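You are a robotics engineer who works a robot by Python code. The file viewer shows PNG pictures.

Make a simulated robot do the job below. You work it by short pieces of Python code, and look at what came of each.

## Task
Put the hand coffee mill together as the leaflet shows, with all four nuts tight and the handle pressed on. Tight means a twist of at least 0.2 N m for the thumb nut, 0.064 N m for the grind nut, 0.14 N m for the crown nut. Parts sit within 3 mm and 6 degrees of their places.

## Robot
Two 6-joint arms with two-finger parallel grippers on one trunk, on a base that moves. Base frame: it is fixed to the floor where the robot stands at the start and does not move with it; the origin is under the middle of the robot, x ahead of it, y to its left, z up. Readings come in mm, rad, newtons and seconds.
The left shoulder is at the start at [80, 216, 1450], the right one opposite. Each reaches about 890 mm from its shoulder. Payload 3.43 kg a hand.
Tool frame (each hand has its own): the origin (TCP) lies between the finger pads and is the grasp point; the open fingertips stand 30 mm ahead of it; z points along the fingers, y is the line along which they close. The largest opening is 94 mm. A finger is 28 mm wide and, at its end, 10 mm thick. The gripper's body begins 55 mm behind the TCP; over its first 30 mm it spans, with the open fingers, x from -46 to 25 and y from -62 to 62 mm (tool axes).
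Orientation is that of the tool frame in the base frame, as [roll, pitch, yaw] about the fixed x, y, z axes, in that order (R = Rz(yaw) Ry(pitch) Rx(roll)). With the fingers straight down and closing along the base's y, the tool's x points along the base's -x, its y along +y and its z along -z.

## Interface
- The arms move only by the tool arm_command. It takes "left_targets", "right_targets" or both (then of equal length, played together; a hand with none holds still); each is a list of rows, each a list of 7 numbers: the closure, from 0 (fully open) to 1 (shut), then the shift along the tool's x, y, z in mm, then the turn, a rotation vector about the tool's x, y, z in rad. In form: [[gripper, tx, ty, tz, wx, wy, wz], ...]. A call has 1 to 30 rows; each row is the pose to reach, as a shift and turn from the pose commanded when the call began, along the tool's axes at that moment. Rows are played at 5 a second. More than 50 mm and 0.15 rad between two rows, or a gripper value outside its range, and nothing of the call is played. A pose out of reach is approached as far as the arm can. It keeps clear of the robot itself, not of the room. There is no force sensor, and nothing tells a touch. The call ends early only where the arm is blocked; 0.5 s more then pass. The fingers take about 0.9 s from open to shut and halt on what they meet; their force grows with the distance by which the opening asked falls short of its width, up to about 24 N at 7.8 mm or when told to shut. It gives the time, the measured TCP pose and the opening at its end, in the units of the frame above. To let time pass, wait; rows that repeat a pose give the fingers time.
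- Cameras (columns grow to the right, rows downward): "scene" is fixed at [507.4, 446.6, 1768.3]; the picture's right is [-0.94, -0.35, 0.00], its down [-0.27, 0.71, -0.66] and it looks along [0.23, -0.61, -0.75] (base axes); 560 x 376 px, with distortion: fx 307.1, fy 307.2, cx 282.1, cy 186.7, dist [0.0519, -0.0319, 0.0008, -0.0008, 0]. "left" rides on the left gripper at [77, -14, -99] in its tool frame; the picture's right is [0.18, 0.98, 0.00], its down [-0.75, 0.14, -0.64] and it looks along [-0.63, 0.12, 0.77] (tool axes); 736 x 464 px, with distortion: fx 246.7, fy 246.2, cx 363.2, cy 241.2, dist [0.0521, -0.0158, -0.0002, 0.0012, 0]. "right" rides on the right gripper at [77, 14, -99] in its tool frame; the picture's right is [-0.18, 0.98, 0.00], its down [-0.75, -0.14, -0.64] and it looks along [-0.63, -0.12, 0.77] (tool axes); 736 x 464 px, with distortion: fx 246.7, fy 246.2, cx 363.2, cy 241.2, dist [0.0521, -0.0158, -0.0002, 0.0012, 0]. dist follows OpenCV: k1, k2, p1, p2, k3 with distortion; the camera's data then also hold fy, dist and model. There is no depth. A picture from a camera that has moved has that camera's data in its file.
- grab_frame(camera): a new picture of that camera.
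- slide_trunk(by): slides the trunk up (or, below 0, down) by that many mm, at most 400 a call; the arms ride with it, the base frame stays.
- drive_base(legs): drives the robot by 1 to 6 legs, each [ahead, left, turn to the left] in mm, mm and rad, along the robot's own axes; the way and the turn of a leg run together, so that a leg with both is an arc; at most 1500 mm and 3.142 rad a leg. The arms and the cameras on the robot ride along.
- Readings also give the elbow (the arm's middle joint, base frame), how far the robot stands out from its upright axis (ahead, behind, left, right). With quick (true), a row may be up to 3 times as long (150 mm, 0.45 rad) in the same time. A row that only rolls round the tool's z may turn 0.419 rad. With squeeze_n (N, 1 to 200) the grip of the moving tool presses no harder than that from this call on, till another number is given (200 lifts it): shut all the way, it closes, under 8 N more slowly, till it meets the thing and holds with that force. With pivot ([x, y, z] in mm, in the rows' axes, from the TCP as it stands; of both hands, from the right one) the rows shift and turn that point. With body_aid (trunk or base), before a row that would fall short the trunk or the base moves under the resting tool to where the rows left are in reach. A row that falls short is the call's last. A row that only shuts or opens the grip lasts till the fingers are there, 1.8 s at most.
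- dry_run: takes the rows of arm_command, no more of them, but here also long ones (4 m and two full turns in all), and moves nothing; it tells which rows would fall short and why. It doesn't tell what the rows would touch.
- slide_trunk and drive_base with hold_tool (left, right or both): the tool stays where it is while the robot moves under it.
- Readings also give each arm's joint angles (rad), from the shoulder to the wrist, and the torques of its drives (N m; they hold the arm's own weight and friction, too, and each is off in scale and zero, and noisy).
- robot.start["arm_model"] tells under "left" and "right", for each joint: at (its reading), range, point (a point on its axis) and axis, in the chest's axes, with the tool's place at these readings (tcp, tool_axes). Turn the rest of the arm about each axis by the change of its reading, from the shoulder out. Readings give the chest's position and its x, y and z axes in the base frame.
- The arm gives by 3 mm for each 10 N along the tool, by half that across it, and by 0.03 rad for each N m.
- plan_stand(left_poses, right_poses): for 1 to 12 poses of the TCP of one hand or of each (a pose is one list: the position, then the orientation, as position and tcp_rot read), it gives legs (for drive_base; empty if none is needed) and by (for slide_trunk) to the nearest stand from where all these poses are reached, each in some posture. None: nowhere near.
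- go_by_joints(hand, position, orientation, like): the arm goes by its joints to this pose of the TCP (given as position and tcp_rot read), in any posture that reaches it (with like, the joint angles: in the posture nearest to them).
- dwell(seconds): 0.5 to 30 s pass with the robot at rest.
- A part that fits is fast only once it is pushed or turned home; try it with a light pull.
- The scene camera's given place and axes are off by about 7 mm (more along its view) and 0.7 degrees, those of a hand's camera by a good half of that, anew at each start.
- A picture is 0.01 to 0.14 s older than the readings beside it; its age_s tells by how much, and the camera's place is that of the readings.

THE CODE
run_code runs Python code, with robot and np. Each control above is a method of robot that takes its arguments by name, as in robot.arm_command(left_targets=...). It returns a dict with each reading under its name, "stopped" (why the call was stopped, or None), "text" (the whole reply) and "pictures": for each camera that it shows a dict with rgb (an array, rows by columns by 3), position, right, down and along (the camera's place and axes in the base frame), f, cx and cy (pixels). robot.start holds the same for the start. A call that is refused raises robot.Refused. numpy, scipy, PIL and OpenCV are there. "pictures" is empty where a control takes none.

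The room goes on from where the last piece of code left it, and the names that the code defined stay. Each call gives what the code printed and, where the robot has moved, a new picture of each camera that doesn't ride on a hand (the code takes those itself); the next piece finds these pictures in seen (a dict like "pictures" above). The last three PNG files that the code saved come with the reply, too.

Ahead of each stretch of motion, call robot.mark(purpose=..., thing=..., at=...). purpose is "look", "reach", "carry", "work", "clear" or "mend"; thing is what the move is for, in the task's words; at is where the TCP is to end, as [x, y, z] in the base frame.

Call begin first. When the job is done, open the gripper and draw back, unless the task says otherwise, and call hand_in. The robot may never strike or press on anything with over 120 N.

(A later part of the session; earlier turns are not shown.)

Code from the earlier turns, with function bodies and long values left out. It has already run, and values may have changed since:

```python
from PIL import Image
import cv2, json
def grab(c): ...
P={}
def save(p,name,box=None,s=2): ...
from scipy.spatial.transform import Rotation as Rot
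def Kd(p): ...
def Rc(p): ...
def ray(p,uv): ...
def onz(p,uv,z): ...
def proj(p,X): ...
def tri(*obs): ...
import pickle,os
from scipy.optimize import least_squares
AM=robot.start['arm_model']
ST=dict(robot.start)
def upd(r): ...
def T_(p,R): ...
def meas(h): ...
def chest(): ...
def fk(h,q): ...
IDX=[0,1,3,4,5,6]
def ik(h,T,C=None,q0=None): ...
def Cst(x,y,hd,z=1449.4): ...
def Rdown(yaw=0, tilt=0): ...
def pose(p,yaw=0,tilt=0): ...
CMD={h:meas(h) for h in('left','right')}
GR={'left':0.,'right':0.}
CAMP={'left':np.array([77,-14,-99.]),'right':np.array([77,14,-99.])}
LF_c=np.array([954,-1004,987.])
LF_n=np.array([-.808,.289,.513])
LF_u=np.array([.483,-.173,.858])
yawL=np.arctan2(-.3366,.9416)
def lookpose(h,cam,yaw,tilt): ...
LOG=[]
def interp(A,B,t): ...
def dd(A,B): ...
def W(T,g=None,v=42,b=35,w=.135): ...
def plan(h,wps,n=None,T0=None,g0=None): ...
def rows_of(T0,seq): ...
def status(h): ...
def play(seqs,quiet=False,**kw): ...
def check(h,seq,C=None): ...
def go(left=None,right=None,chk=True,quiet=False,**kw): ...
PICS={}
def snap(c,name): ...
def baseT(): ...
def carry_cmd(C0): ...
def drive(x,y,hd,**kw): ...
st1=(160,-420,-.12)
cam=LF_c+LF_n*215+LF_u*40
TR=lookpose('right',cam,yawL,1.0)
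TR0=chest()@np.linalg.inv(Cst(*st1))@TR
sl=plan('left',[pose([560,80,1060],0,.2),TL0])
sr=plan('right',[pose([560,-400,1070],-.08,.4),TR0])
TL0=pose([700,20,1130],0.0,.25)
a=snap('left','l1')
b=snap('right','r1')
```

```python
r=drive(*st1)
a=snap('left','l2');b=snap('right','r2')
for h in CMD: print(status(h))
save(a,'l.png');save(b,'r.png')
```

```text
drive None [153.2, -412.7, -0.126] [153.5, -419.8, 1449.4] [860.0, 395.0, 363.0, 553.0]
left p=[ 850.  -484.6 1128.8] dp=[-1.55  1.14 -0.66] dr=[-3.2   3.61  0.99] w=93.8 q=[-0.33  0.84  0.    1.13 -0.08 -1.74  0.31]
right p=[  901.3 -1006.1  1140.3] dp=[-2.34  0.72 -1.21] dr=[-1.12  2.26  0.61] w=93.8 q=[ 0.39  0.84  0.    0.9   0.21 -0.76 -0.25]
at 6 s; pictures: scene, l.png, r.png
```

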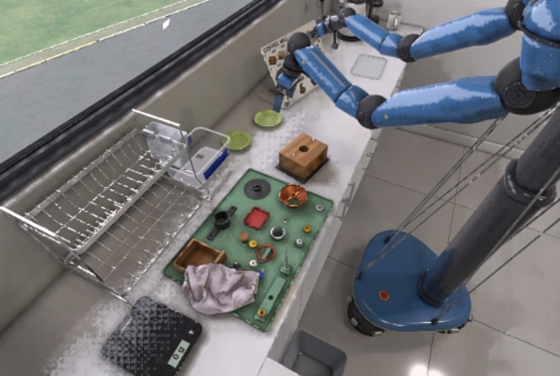

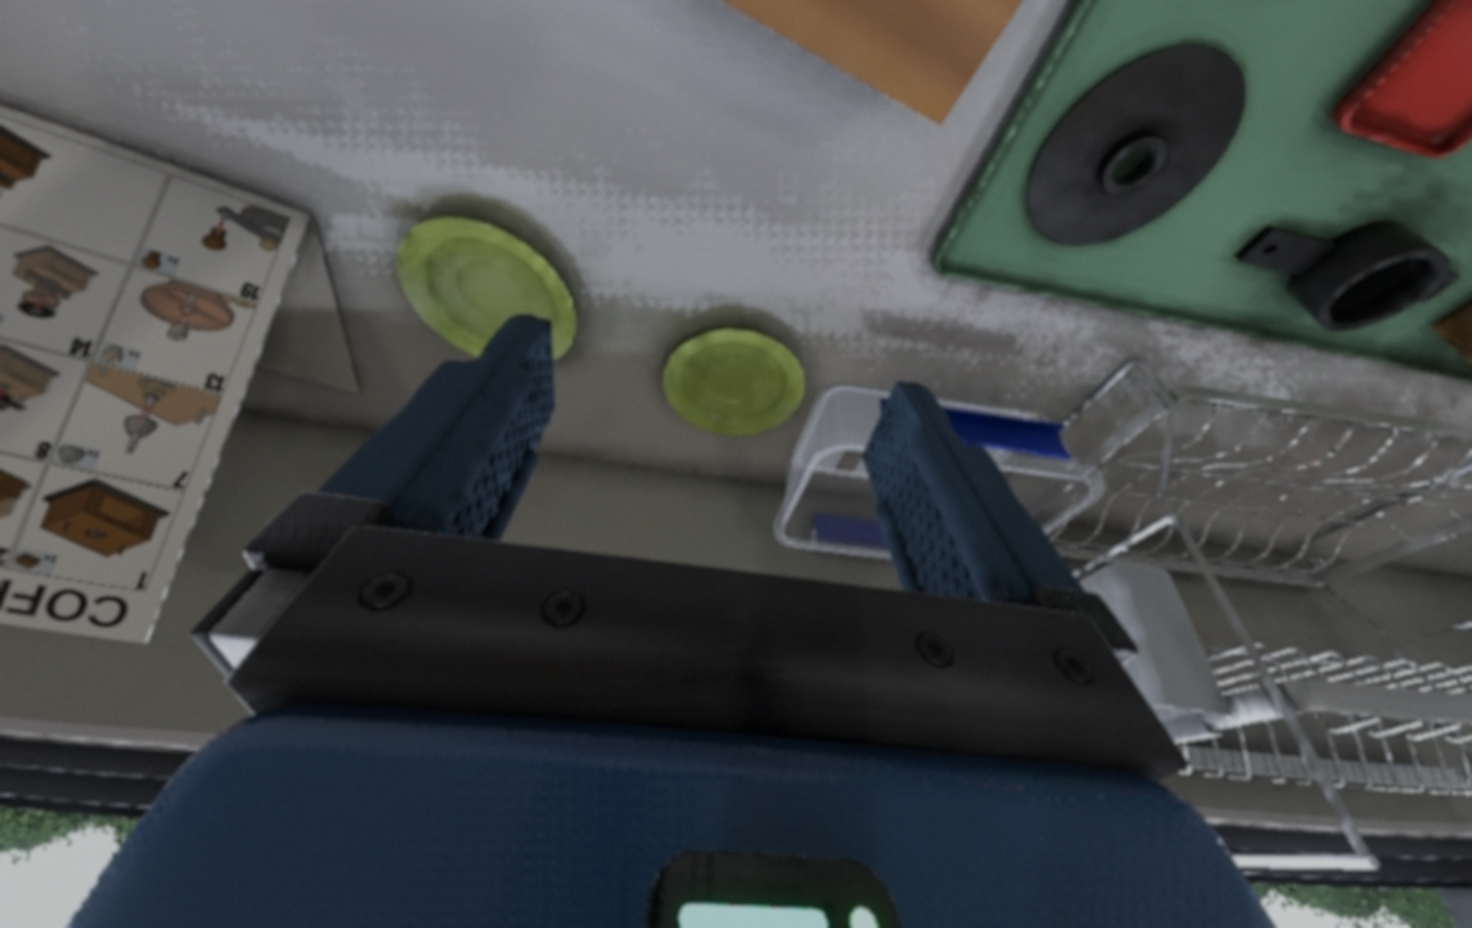

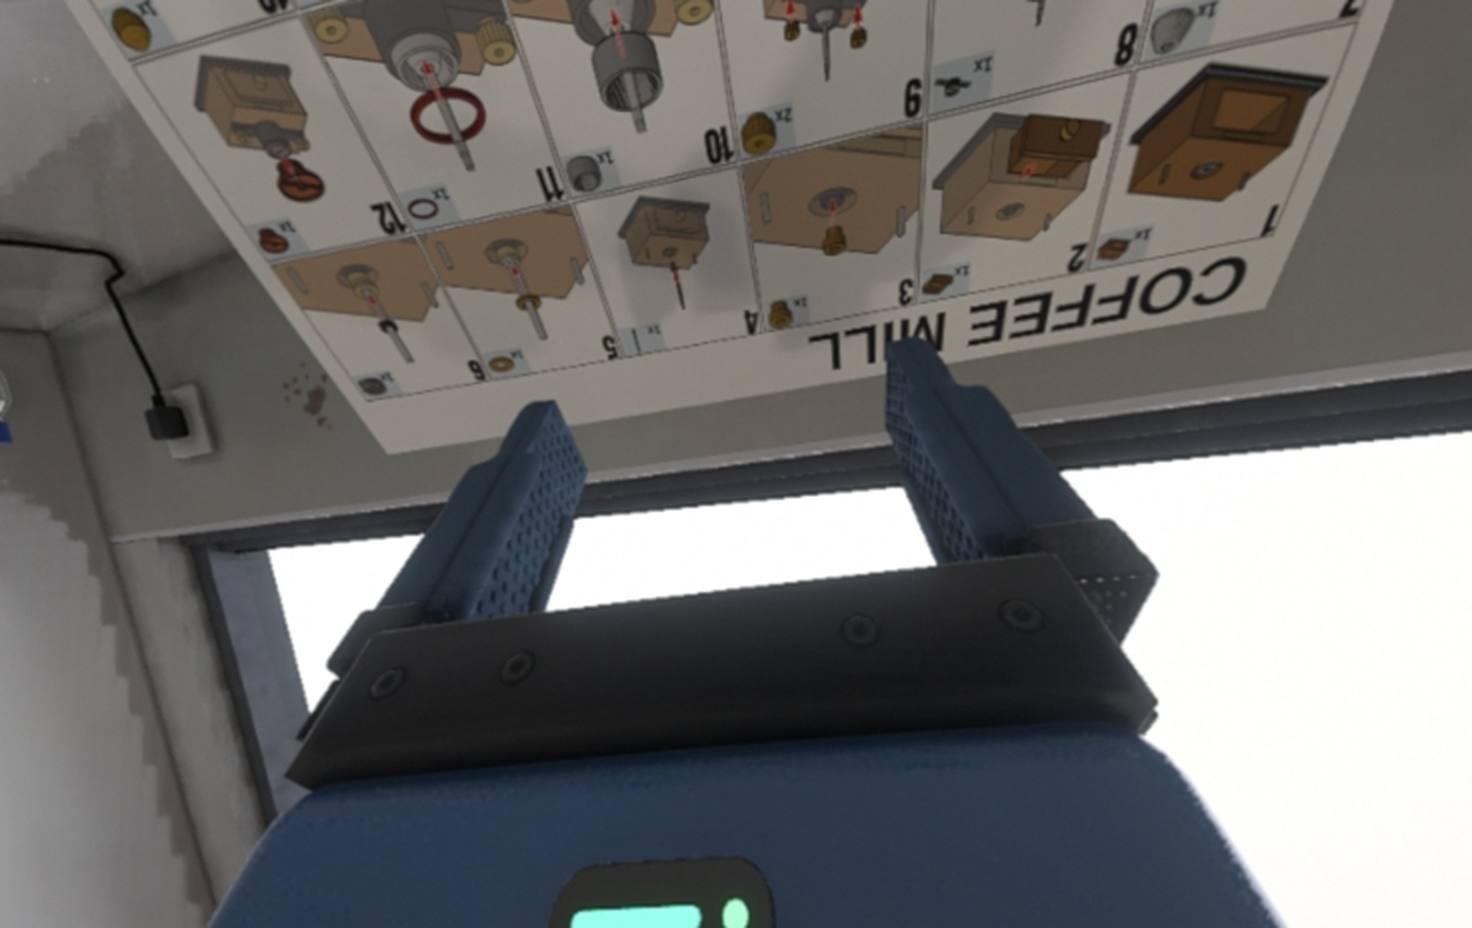

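```python
def baseT():
    C=chest();return Cst(C[0,3],C[1,3],np.arctan2(C[1,0],C[0,0]),0)
def heading(): C=chest();return np.arctan2(C[1,0],C[0,0])
def snapn(c,name,n=4):
    p=snap(c,name);acc=p['rgb'].astype(np.float32)
    for i in range(n-1): acc+=robot.grab_frame(camera=c)['pictures'][c]['rgb']
    p['rgb']=(acc/n+.5).astype(np.uint8);pickle.dump(p,open(f'pic_{name}.pkl','wb'));return p
def rect(p,o,eu,ev,ur,vr,s):
    us=np.arange(ur[0],ur[1],1/s);vs=np.arange(vr[0],vr[1],1/s)
    U,V=np.meshgrid(us,vs);X=o+U[...,None]*eu+V[...,None]*ev
    Y=(X-np.array(p['position']))@Rc(p);x=Y[...,0]/Y[...,2];y=Y[...,1]/Y[...,2];r2=x*x+y*y;k1,k2,p1,p2,k3=p['dist']
    f=1+k1*r2+k2*r2*r2;xd=x*f+2*p1*x*y+p2*(r2+2*x*x);yd=y*f+p1*(r2+2*y*y)+2*p2*x*y
    mx=(xd*p['f']+p['cx']).astype(np.float32);my=(yd*p['fy']+p['cy']).astype(np.float32)
    mx[(Y[...,2]<=0)|(r2>3.8)]=-10
    return cv2.remap(p['rgb'],mx,my,cv2.INTER_CUBIC)
def sharp(im,sig=3,a=1.0,gain=1.0):
    f=im.astype(np.float32);return np.clip((f+a*(f-cv2.GaussianBlur(f,(0,0),sig)))*gain,0,255).astype(np.uint8)
b=snapn('right','r2',6)
c1=tri((PICS['r1'],(483/2,447/2)),(b,(1266/2,308/2)));c2=tri((PICS['r1'],(52/2,512/2)),(b,(387/2,454/2)));c3=tri((PICS['r1'],(282/2,48/2)),(PICS['l2'],(308/2,214/2)))
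print(c1,c2,c3)
LO=c1[0];Leu=c2[0]-LO;print(np.linalg.norm(Leu));Leu/=np.linalg.norm(Leu);Lev=c3[0]-LO;Lev-=Leu*(Lev@Leu);print(np.linalg.norm(Lev));Lev/=np.linalg.norm(Lev);Ln=np.cross(Lev,Leu);print(Leu,Lev,Ln)
Image.fromarray(sharp(rect(b,LO,Leu,Lev,(0,215),(20,175),7),5,1,1.4)).save('a.png')
Image.fromarray(sharp(rect(b,LO,Leu,Lev,(200,415),(20,175),7),5,1,1.4)).save('b.png')
```

```text
(array([1093.65, -836.44, 1116.14]), array([0.59, 0.59])) (array([  954.76, -1232.28,  1115.91]), array([0.9, 0.9])) (array([ 941.34, -773.8 ,  868.95]), array([3.63, 3.63]))
419.50160848743343
296.91010747703723
[-0.33 -0.94 -0.  ] [-0.52  0.18 -0.83] [-0.79  0.28  0.55]
at 6 s; pictures: a.png, b.png
```

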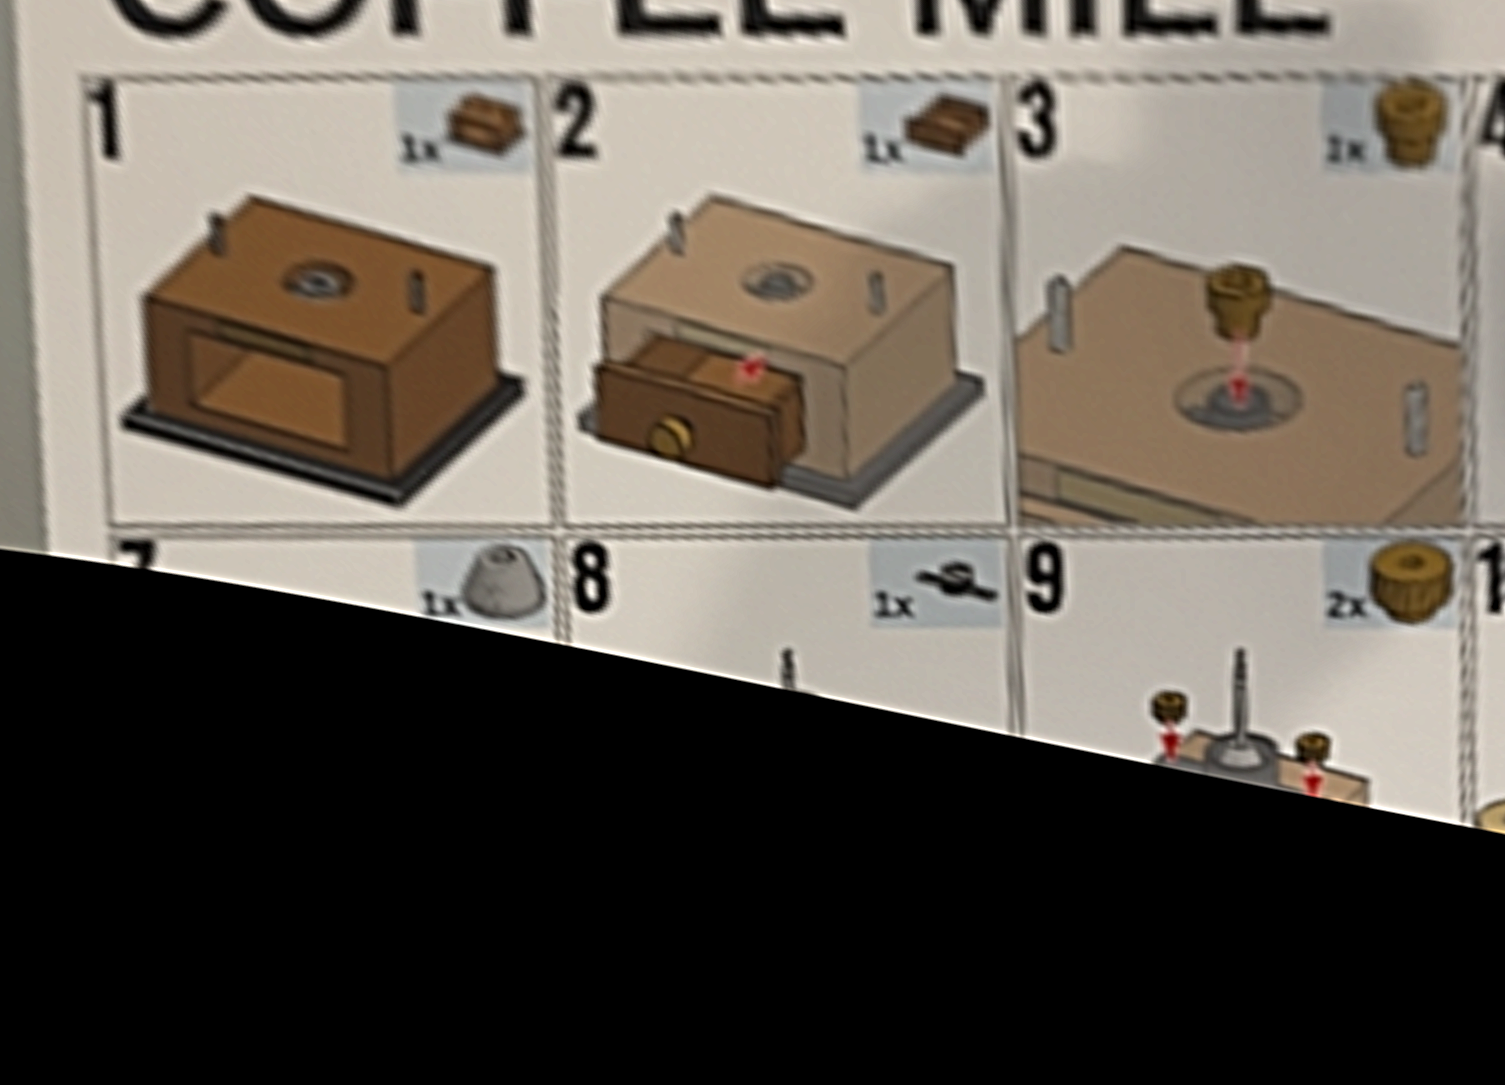

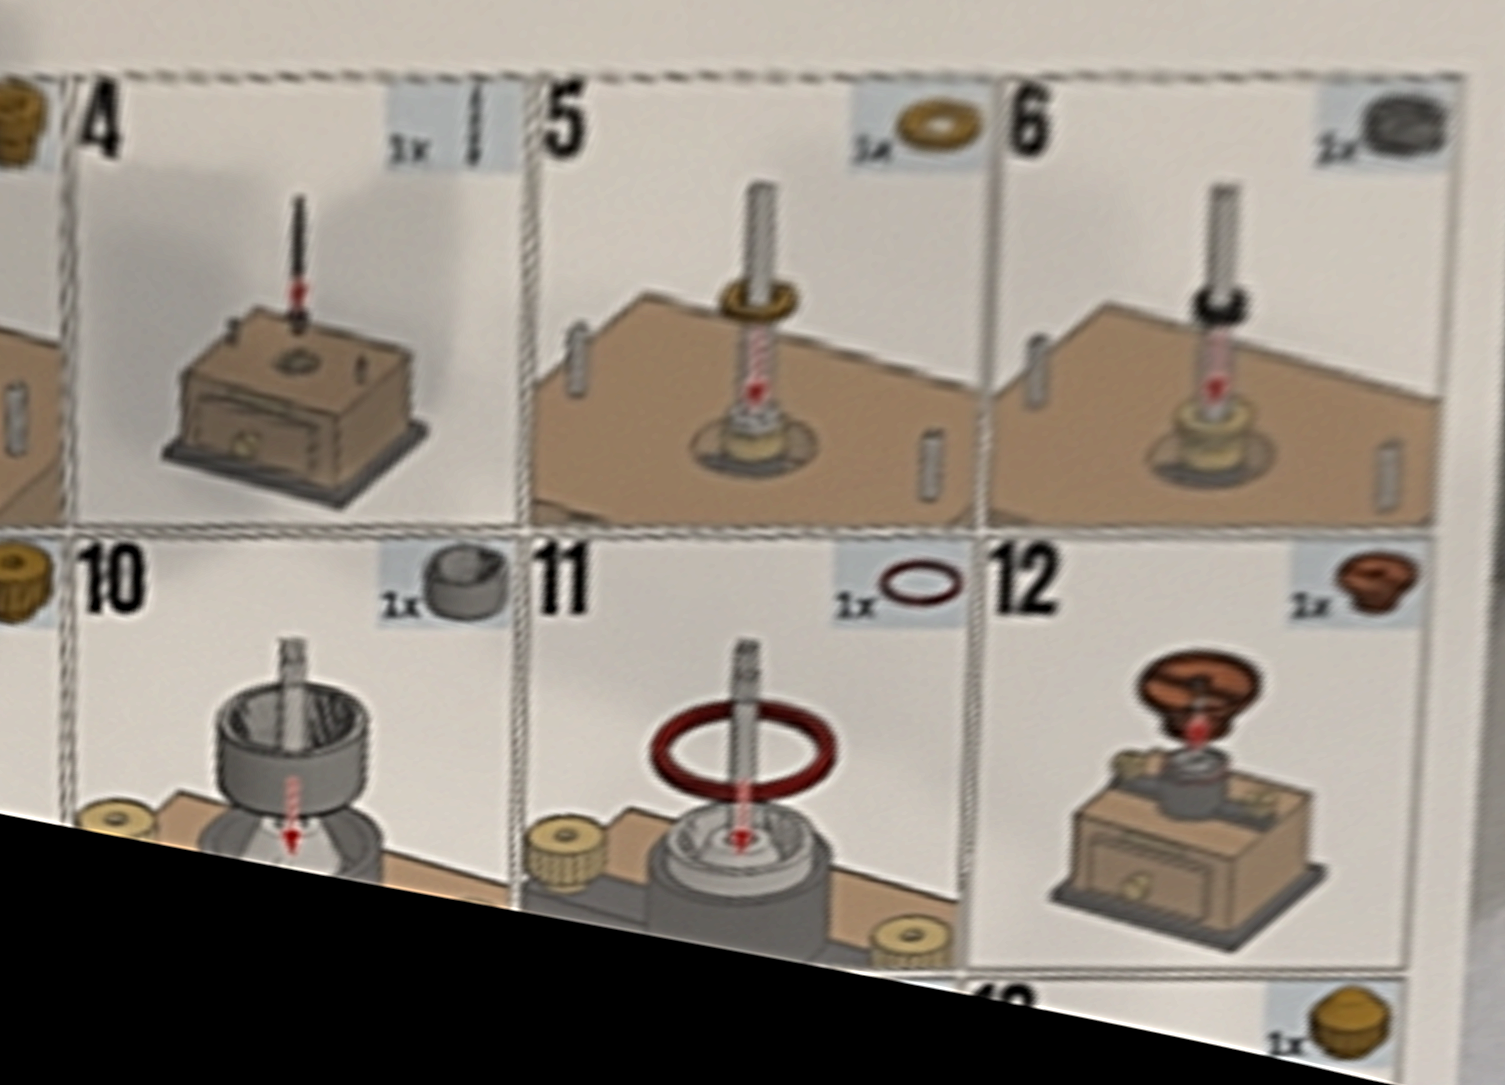

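```python
def leafpose(v,d,extra):
    z=-Ln*np.cos(extra)+Lev*np.sin(extra); r=-Leu; r=r-z*(r@z); r/=np.linalg.norm(r)
    A=np.array([r,np.cross(z,r),z]).T
    rt=np.array([-.1839,.983,0]);B=np.array([rt,np.cross([0,0,1],rt),[0,0,1]]).T
    Rm=Rot.from_matrix(A@B.T).as_matrix();cam=LO+Leu*215+Lev*v+Ln*d
    return T_(cam-Rm@CAMP['right'],Rm)
print((np.array(b['position'])-LO)@np.array([Leu,Lev,Ln]).T)
TA=leafpose(150,215,.2);TB=leafpose(215,215,.3)
for T in (TA,TB):
    print(T[:3,3],ik('right',T),(T[:3,3]+30*T[:3,2]-LO)@Ln, T[:3,3]+T[:3,:3]@np.array([110,14,-110]))
robot.mark(purpose='look',thing='leaflet',at=[float(x) for x in TB[:3,3]])
go(right=[TA]);b3=snapn('right','r3',6)
go(right=[TB]);b4=snapn('right','r4',6)
Image.fromarray(sharp(rect(b3,LO,Leu,Lev,(0,215),(85,235),7),5,1,1.3)).save('a.png')
Image.fromarray(sharp(rect(b3,LO,Leu,Lev,(200,415),(85,235),7),5,1,1.3)).save('b.png')
Image.fromarray(sharp(rect(b4,LO,Leu,Lev,(0,420),(140,310),4),3,1,1.3)).save('c.png')
```

```text
[206.71 127.14 215.06]
[ 893.55 -993.64 1095.36] (array([ 0.38,  0.91,  0.  ,  0.72,  0.15, -0.86, -0.4 ]), np.float64(2.7785479466915474e-13)) 73.02327829119453 [ 744.15 -948.08 1095.12]
[ 857.6  -980.99 1028.8 ] (array([ 0.38,  0.81,  0.  ,  0.75,  0.14, -0.89, -0.41]), np.float64(2.60410700041013e-13)) 68.63377791290328 [ 708.91 -935.68 1044.15]
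t 8.1 right p=[ 891.8 -990.  1095.7] dp=[-1.75  3.64  0.34] dr=[-0.04  0.03 -0.91] w=93.8 q=[ 0.38  0.9   0.    0.75  0.15 -0.88 -0.39] chest z 1449.1
t 9.0 right p=[ 854.8 -977.4 1029.3] dp=[-2.8   3.59  0.5 ] dr=[ 0.27 -0.98  8.77] w=93.8 q=[ 0.39  0.8   0.    0.78  0.14 -0.91 -0.41] chest z 1449.2
at 9 s; pictures: scene, a.png, b.png, c.png
```

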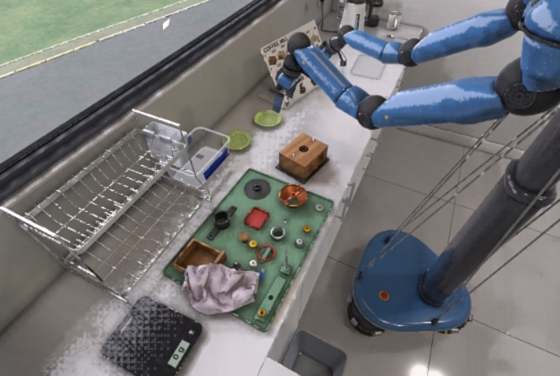

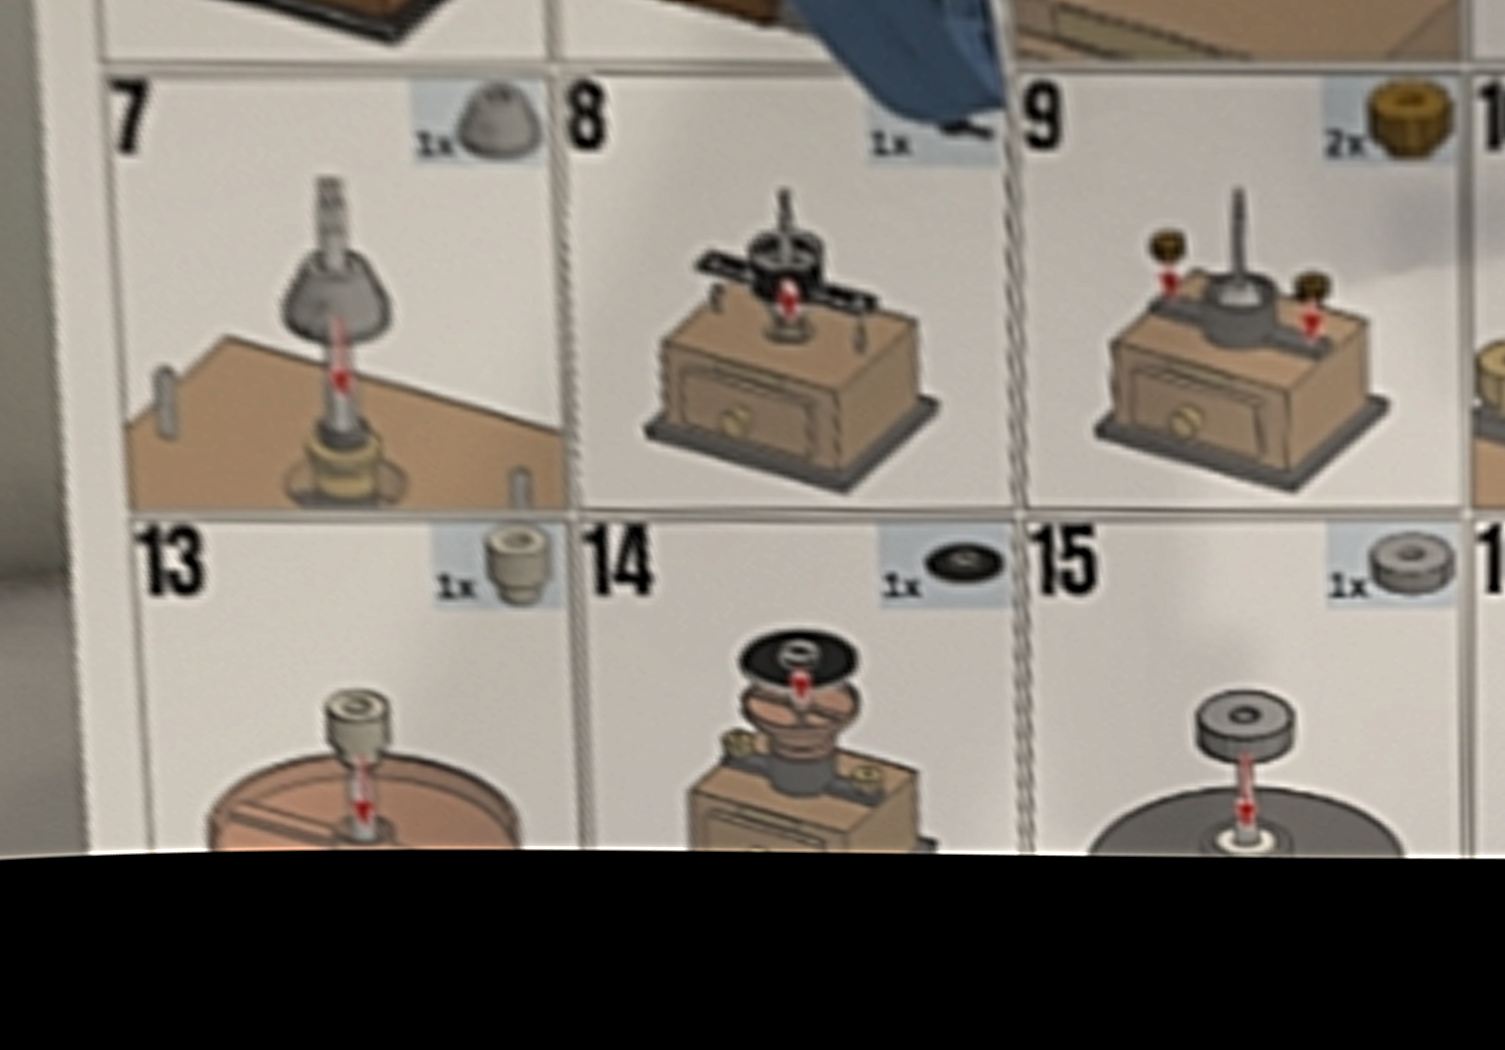

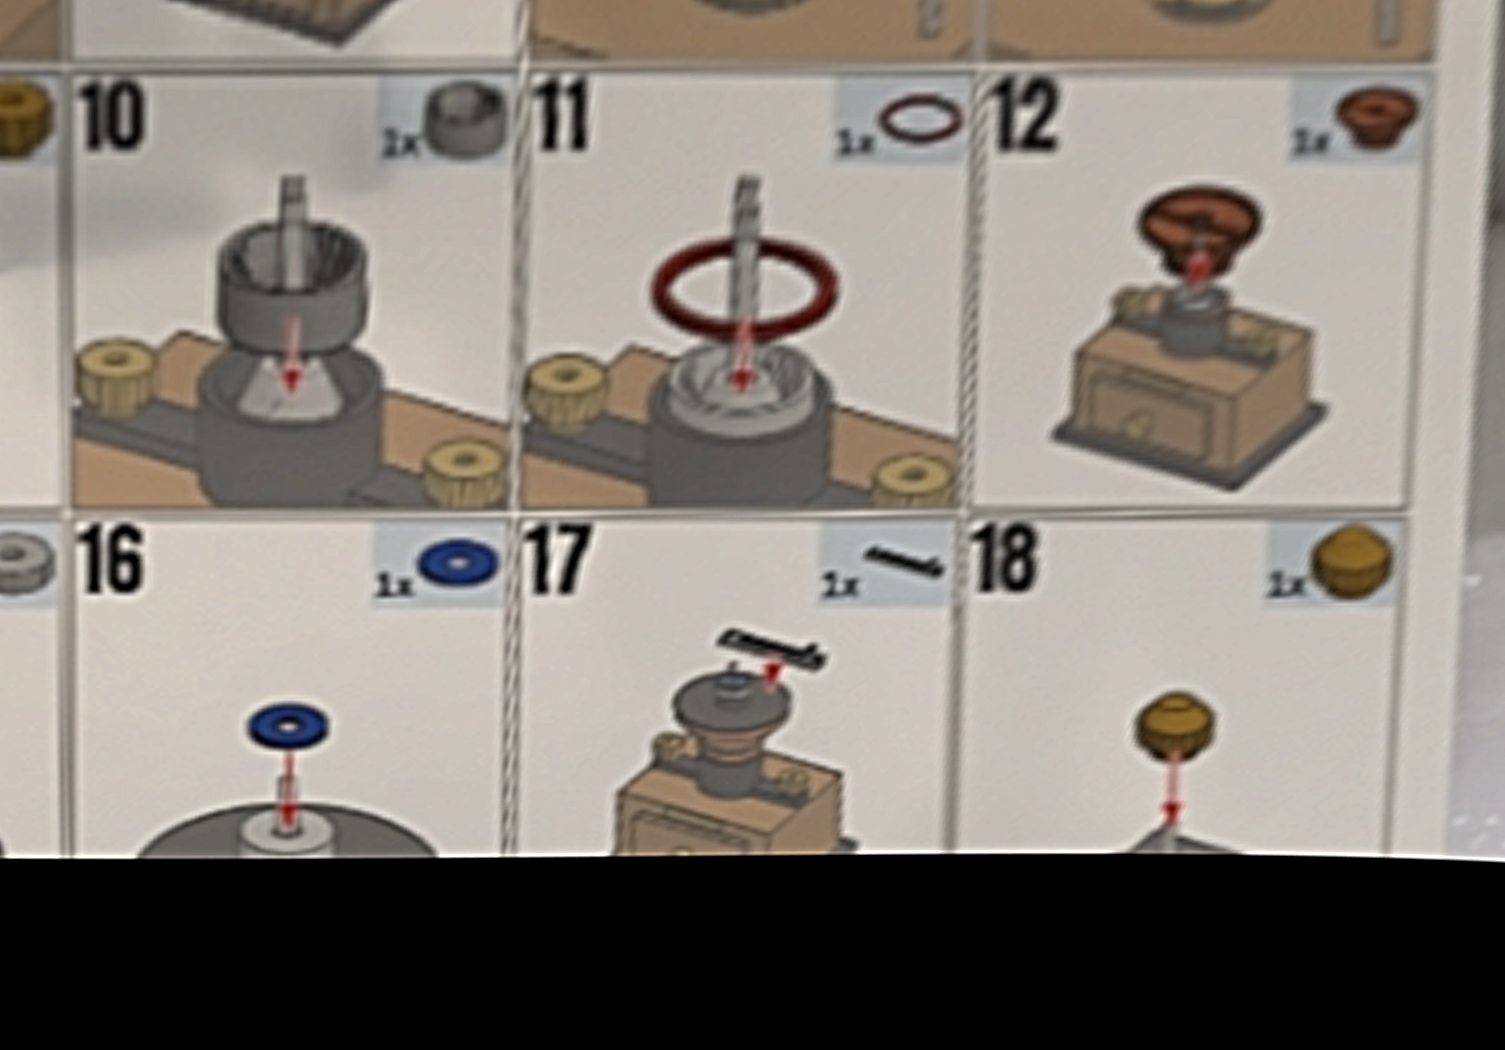

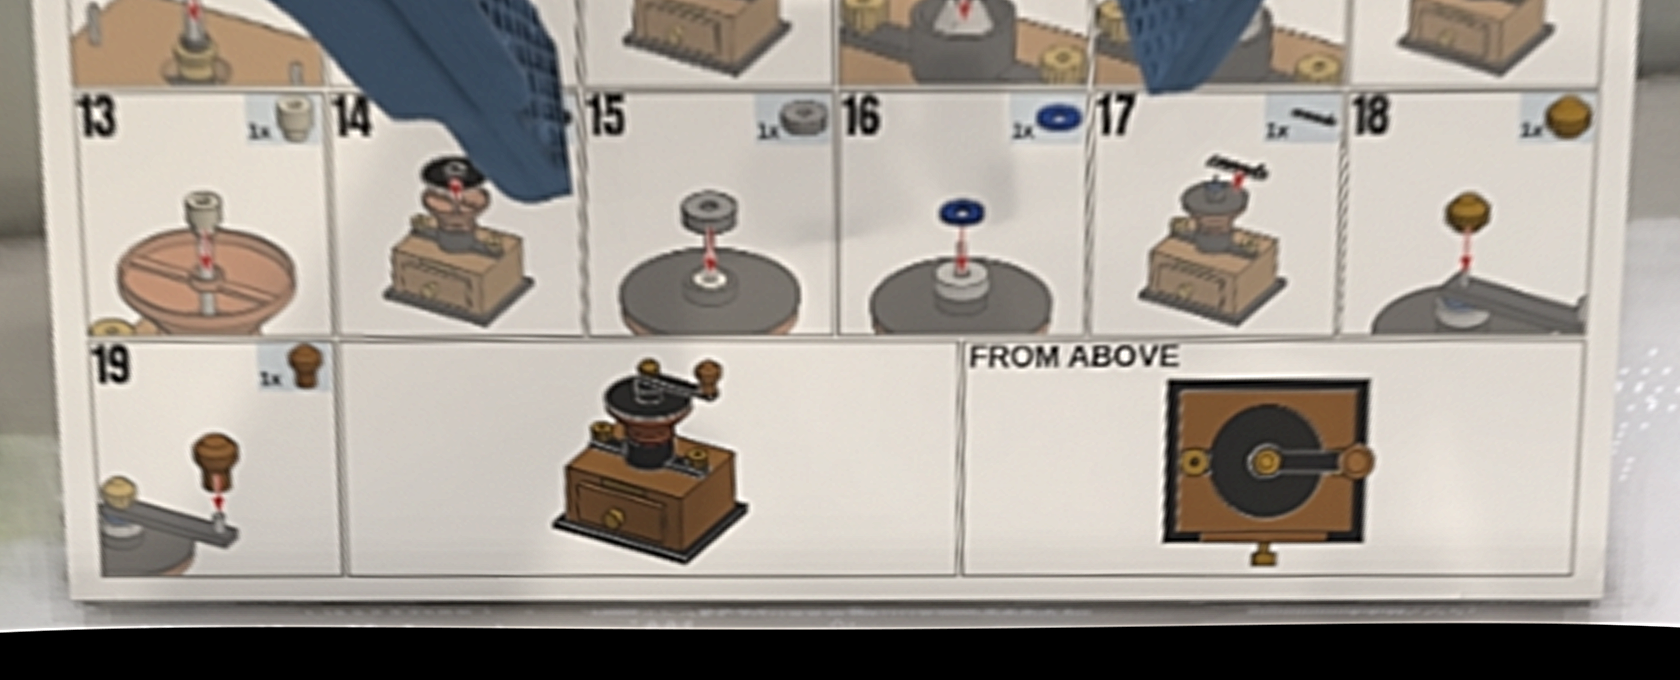

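```python
Image.fromarray(sharp(rect(b4,LO,Leu,Lev,(15,205),(160,290),8),5,1,1.2)).save('a.png')
Image.fromarray(sharp(rect(b4,LO,Leu,Lev,(205,400),(160,290),8),5,1,1.2)).save('b.png')
def top(p,z,xr,yr,s):
    # picture as the robot sees the counter: up = +x, left = +y
    return rect(p,np.array([xr[1],yr[1],z]),np.array([0,-1.,0]),np.array([-1.,0,0]),(0,yr[1]-yr[0]),(0,xr[1]-xr[0]),s)
Image.fromarray(sharp(top(PICS['l1'],870,(620,1050),(-360,260),2.6),3,.7,1.4)).save('c.png')
print(CMD['right'][:3,3],ST['right_position'],b4['position'])
for n in ('r0','r1','r2','r3','r4'):
    p=PICS[n];M=T_(p['st']['right_position'],Rot.from_euler('xyz',p['st']['right_tcp_rot']).as_matrix());C=T_(p['position'],Rc(p))
    Ch=T_(p['st']['chest position'],np.array(p['st']['chest axes']).T);F=Ch@fk('right',p['st']['right_joint angles'])
    for X in (M,p['cmd']['right'],F):
        D=np.linalg.inv(X)@C;print(n,D[:3,3],Rot.from_matrix(D[:3,:3]).as_rotvec()*1000)
```

```text
[ 857.6  -980.99 1028.8 ] [854.8, -977.4, 1029.3] [ 740.1 -937.2 1057.5]
r0 [ 75.01  15.7  -98.48] [-505.57 -605.32 1676.8 ]
r0 [ 74.5   16.54 -99.34] [-506.02 -608.09 1676.39]
r0 [ 74.55  16.43 -99.25] [-505.86 -608.19 1676.42]
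r1 [ 77.89  15.98 -97.87] [-507.35 -608.82 1675.85]
r1 [ 78.22  16.5  -99.55] [-505.76 -605.78 1675.69]
r1 [ 77.03  15.93 -97.22] [-505.73 -608.58 1676.05]
r2 [ 76.7   15.89 -98.43] [-505.61 -609.22 1676.99]
r2 [ 78.91  15.68 -99.96] [-504.19 -607.7  1675.34]
r2 [ 77.69  15.24 -97.64] [-504.61 -610.32 1676.61]
r3 [ 75.04  13.78 -99.47] [-504.22 -610.15 1675.07]
r3 [  76.24   17.03 -101.73] [-503.48 -610.79 1675.41]
r3 [ 76.28  13.35 -99.94] [-506.94 -610.67 1674.48]
r4 [ 74.83  15.07 -98.7 ] [-504.25 -610.19 1677.75]
r4 [  77.26   16.93 -101.44] [-511.5  -604.72 1673.53]
r4 [ 76.43  14.36 -99.13] [-505.82 -608.9  1675.03]
at 9 s; pictures: a.png, b.png, c.png
```

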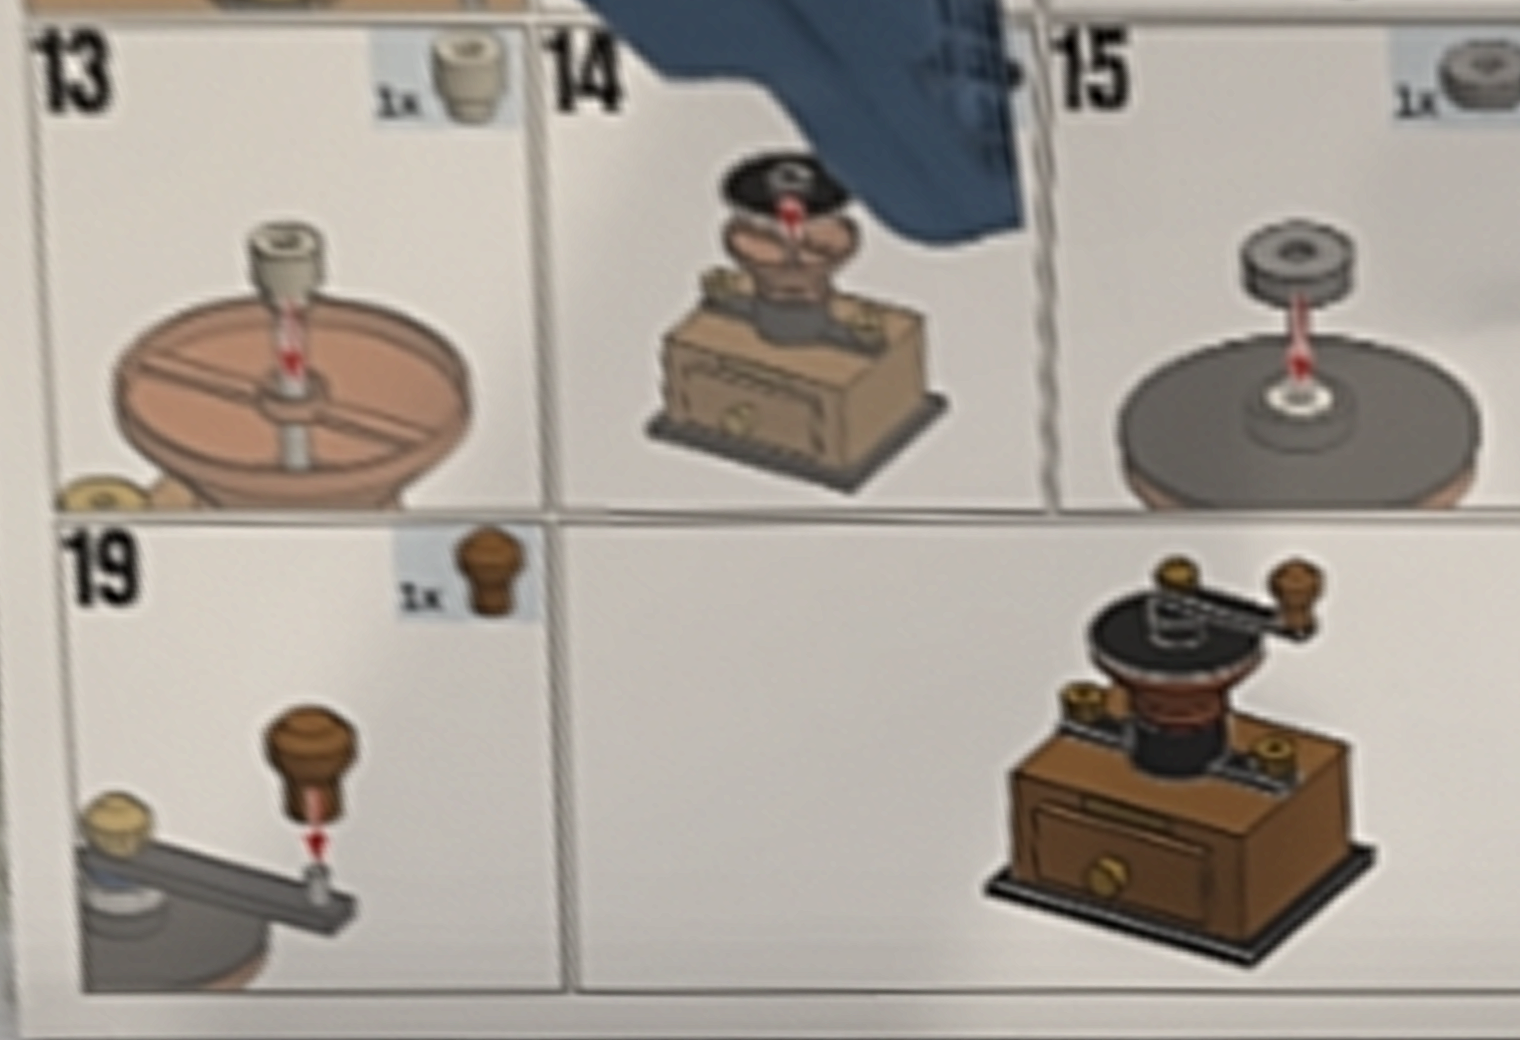

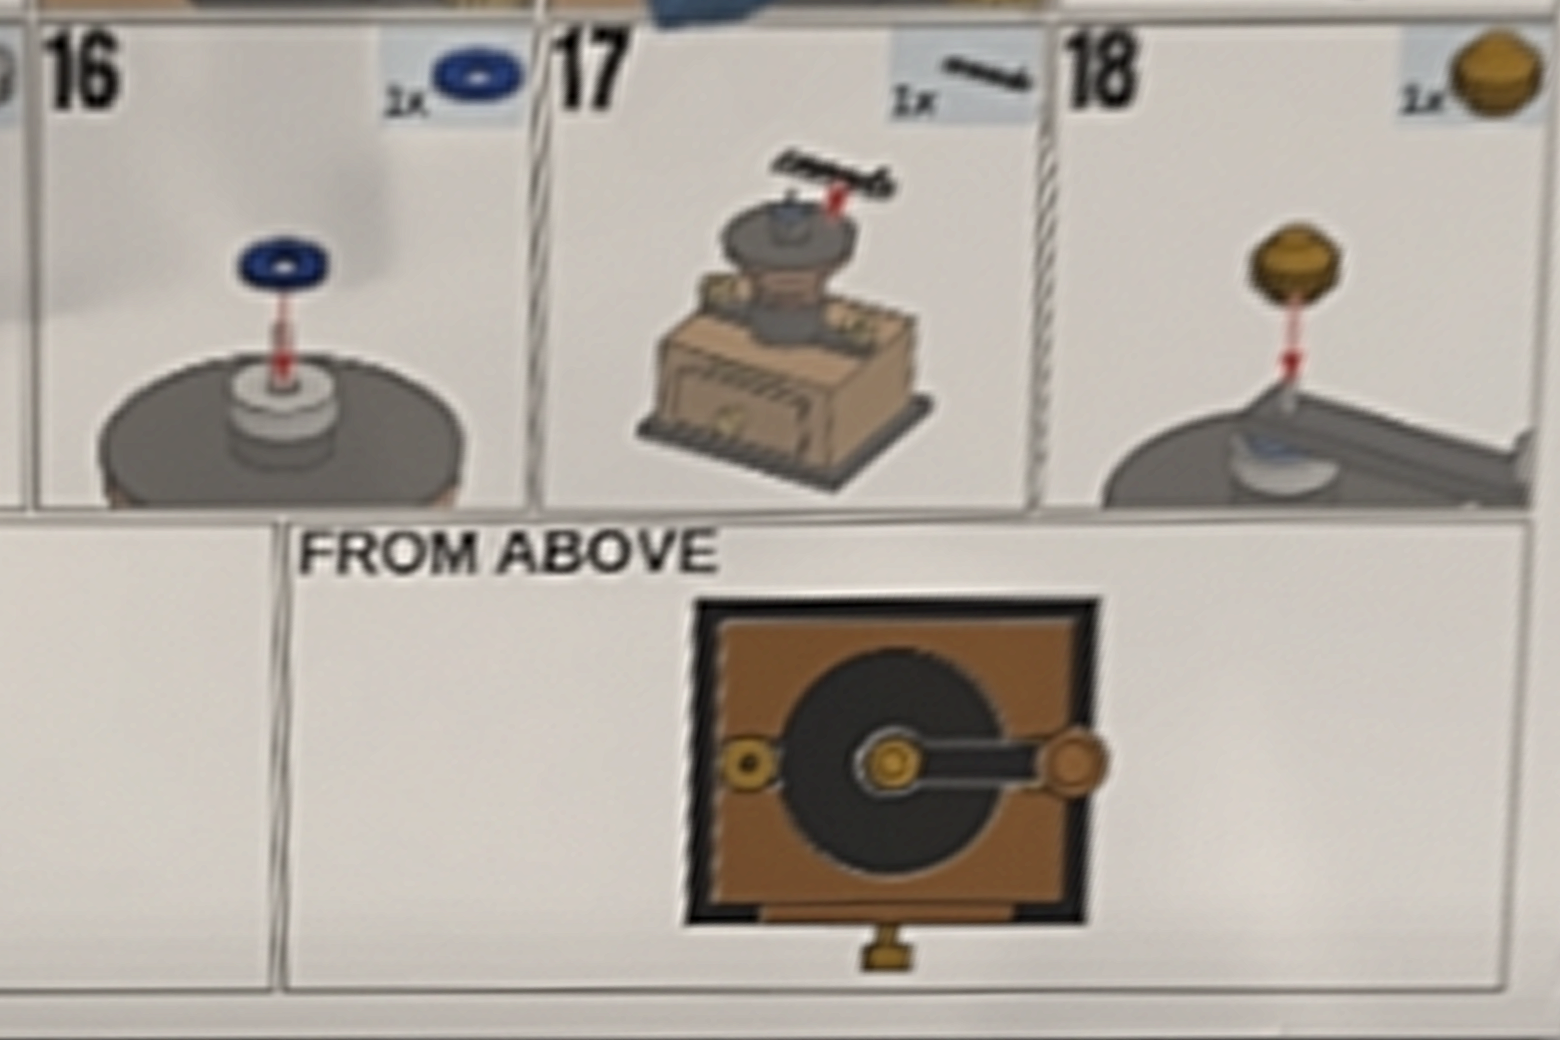

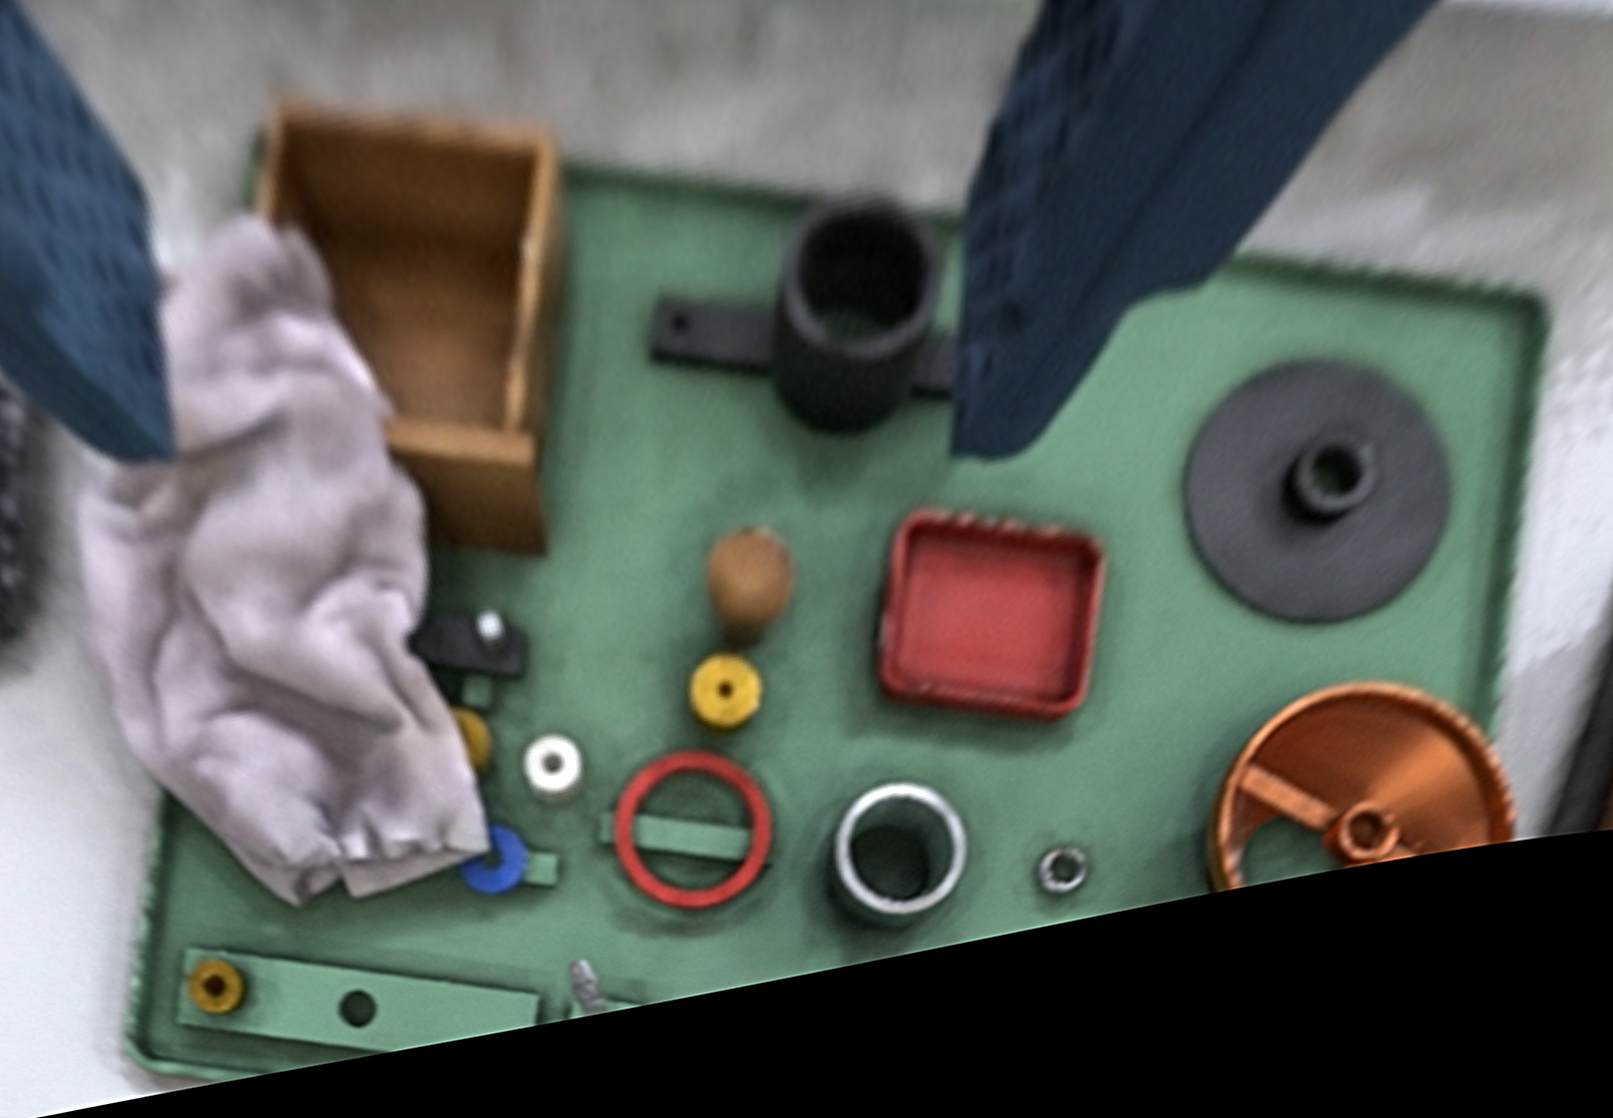

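```python
from PIL import ImageDraw
def zoom(p,box,s,name=None,gam=1.0,marks=None,lines=None,grid=None,sh=0):
    im=p['rgb'] if isinstance(p,dict) else p
    x0,y0,x1,y1=[int(round(v)) for v in box]
    M=np.array([[1/s,0,x0],[0,1/s,y0]],float)   # output pixel (i,j) <-> source (x0+i/s, y0+j/s)
    out=cv2.warpAffine(im,M,(int((x1-x0)*s),int((y1-y0)*s)),flags=cv2.INTER_CUBIC|cv2.WARP_INVERSE_MAP)
    if sh: out=sharp(out,s*1.0,sh)
    out=(255*(out/255.)**gam).astype(np.uint8)
    I=Image.fromarray(out);d=ImageDraw.Draw(I)
    if grid:
        for x in range((x0//grid+1)*grid,x1,grid): d.line([((x-x0)*s,0),((x-x0)*s,8)],fill=(255,255,0));d.text(((x-x0)*s+2,8),str(x),fill=(255,255,0))
        for y in range((y0//grid+1)*grid,y1,grid): d.line([(0,(y-y0)*s),(8,(y-y0)*s)],fill=(255,255,0));d.text((10,(y-y0)*s-4),str(y),fill=(255,255,0))
    if marks is not None:
        for u,v in np.array(marks).reshape(-1,2):
            X,Y=(u-x0)*s,(v-y0)*s;d.line([(X-5,Y),(X+5,Y)],fill=(255,0,255));d.line([(X,Y-5),(X,Y+5)],fill=(255,0,255))
    if lines is not None:
        cols=[(255,0,255),(0,255,255),(255,255,0),(0,255,0),(255,80,0)]
        for k,l in enumerate(lines):
            for u,v in np.array(l).reshape(-1,2):
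                X,Y=(u-x0)*s,(v-y0)*s;d.ellipse([X-1,Y-1,X+1,Y+1],fill=cols[k%5])
    if name: I.save(name)
    return I
def toolcam(p):
    h=p['cam'];M=T_(p['st'][h+'_position'],Rot.from_euler('xyz',p['st'][h+'_tcp_rot']).as_matrix());return np.linalg.inv(M)@T_(p['position'],Rc(p))
NOM={}
for h in('left','right'):
    Ds=[toolcam(p) for p in PICS.values() if p['cam']==h]
    NOM[h]=T_(np.mean([D[:3,3] for D in Ds],0),Rot.from_matrix([D[:3,:3] for D in Ds]).mean().as_matrix());print(h,NOM[h])
def camT(p,T):
    q=dict(p);q['position']=T[:3,3];q['right'],q['down'],q['along']=T[:3,:3].T;return q
al=snapn('left','l2',8)
for h,p,nm in(('left',al,'a.png'),('right',PICS['r2'],'b.png')):
    q=camT(p,NOM[h]);pts=[[x,y,z] for x in(-14,14) for y in(-46.9,46.9) for z in (30,20,10,0,-10)]
    zoom(p,(160,140,600,360),3.6,nm,.55,marks=proj(q,pts),grid=20)
```

```text
left [[  0.18  -0.75  -0.63  76.39]
 [  0.98   0.14   0.12 -14.26]
 [ -0.    -0.64   0.77 -99.99]
 [  0.     0.     0.     1.  ]]
right [[ -0.18  -0.75  -0.63  75.89]
 [  0.98  -0.14  -0.12  15.28]
 [ -0.    -0.64   0.77 -98.59]
 [  0.     0.     0.     1.  ]]
at 9 s; pictures: a.png, b.png
```

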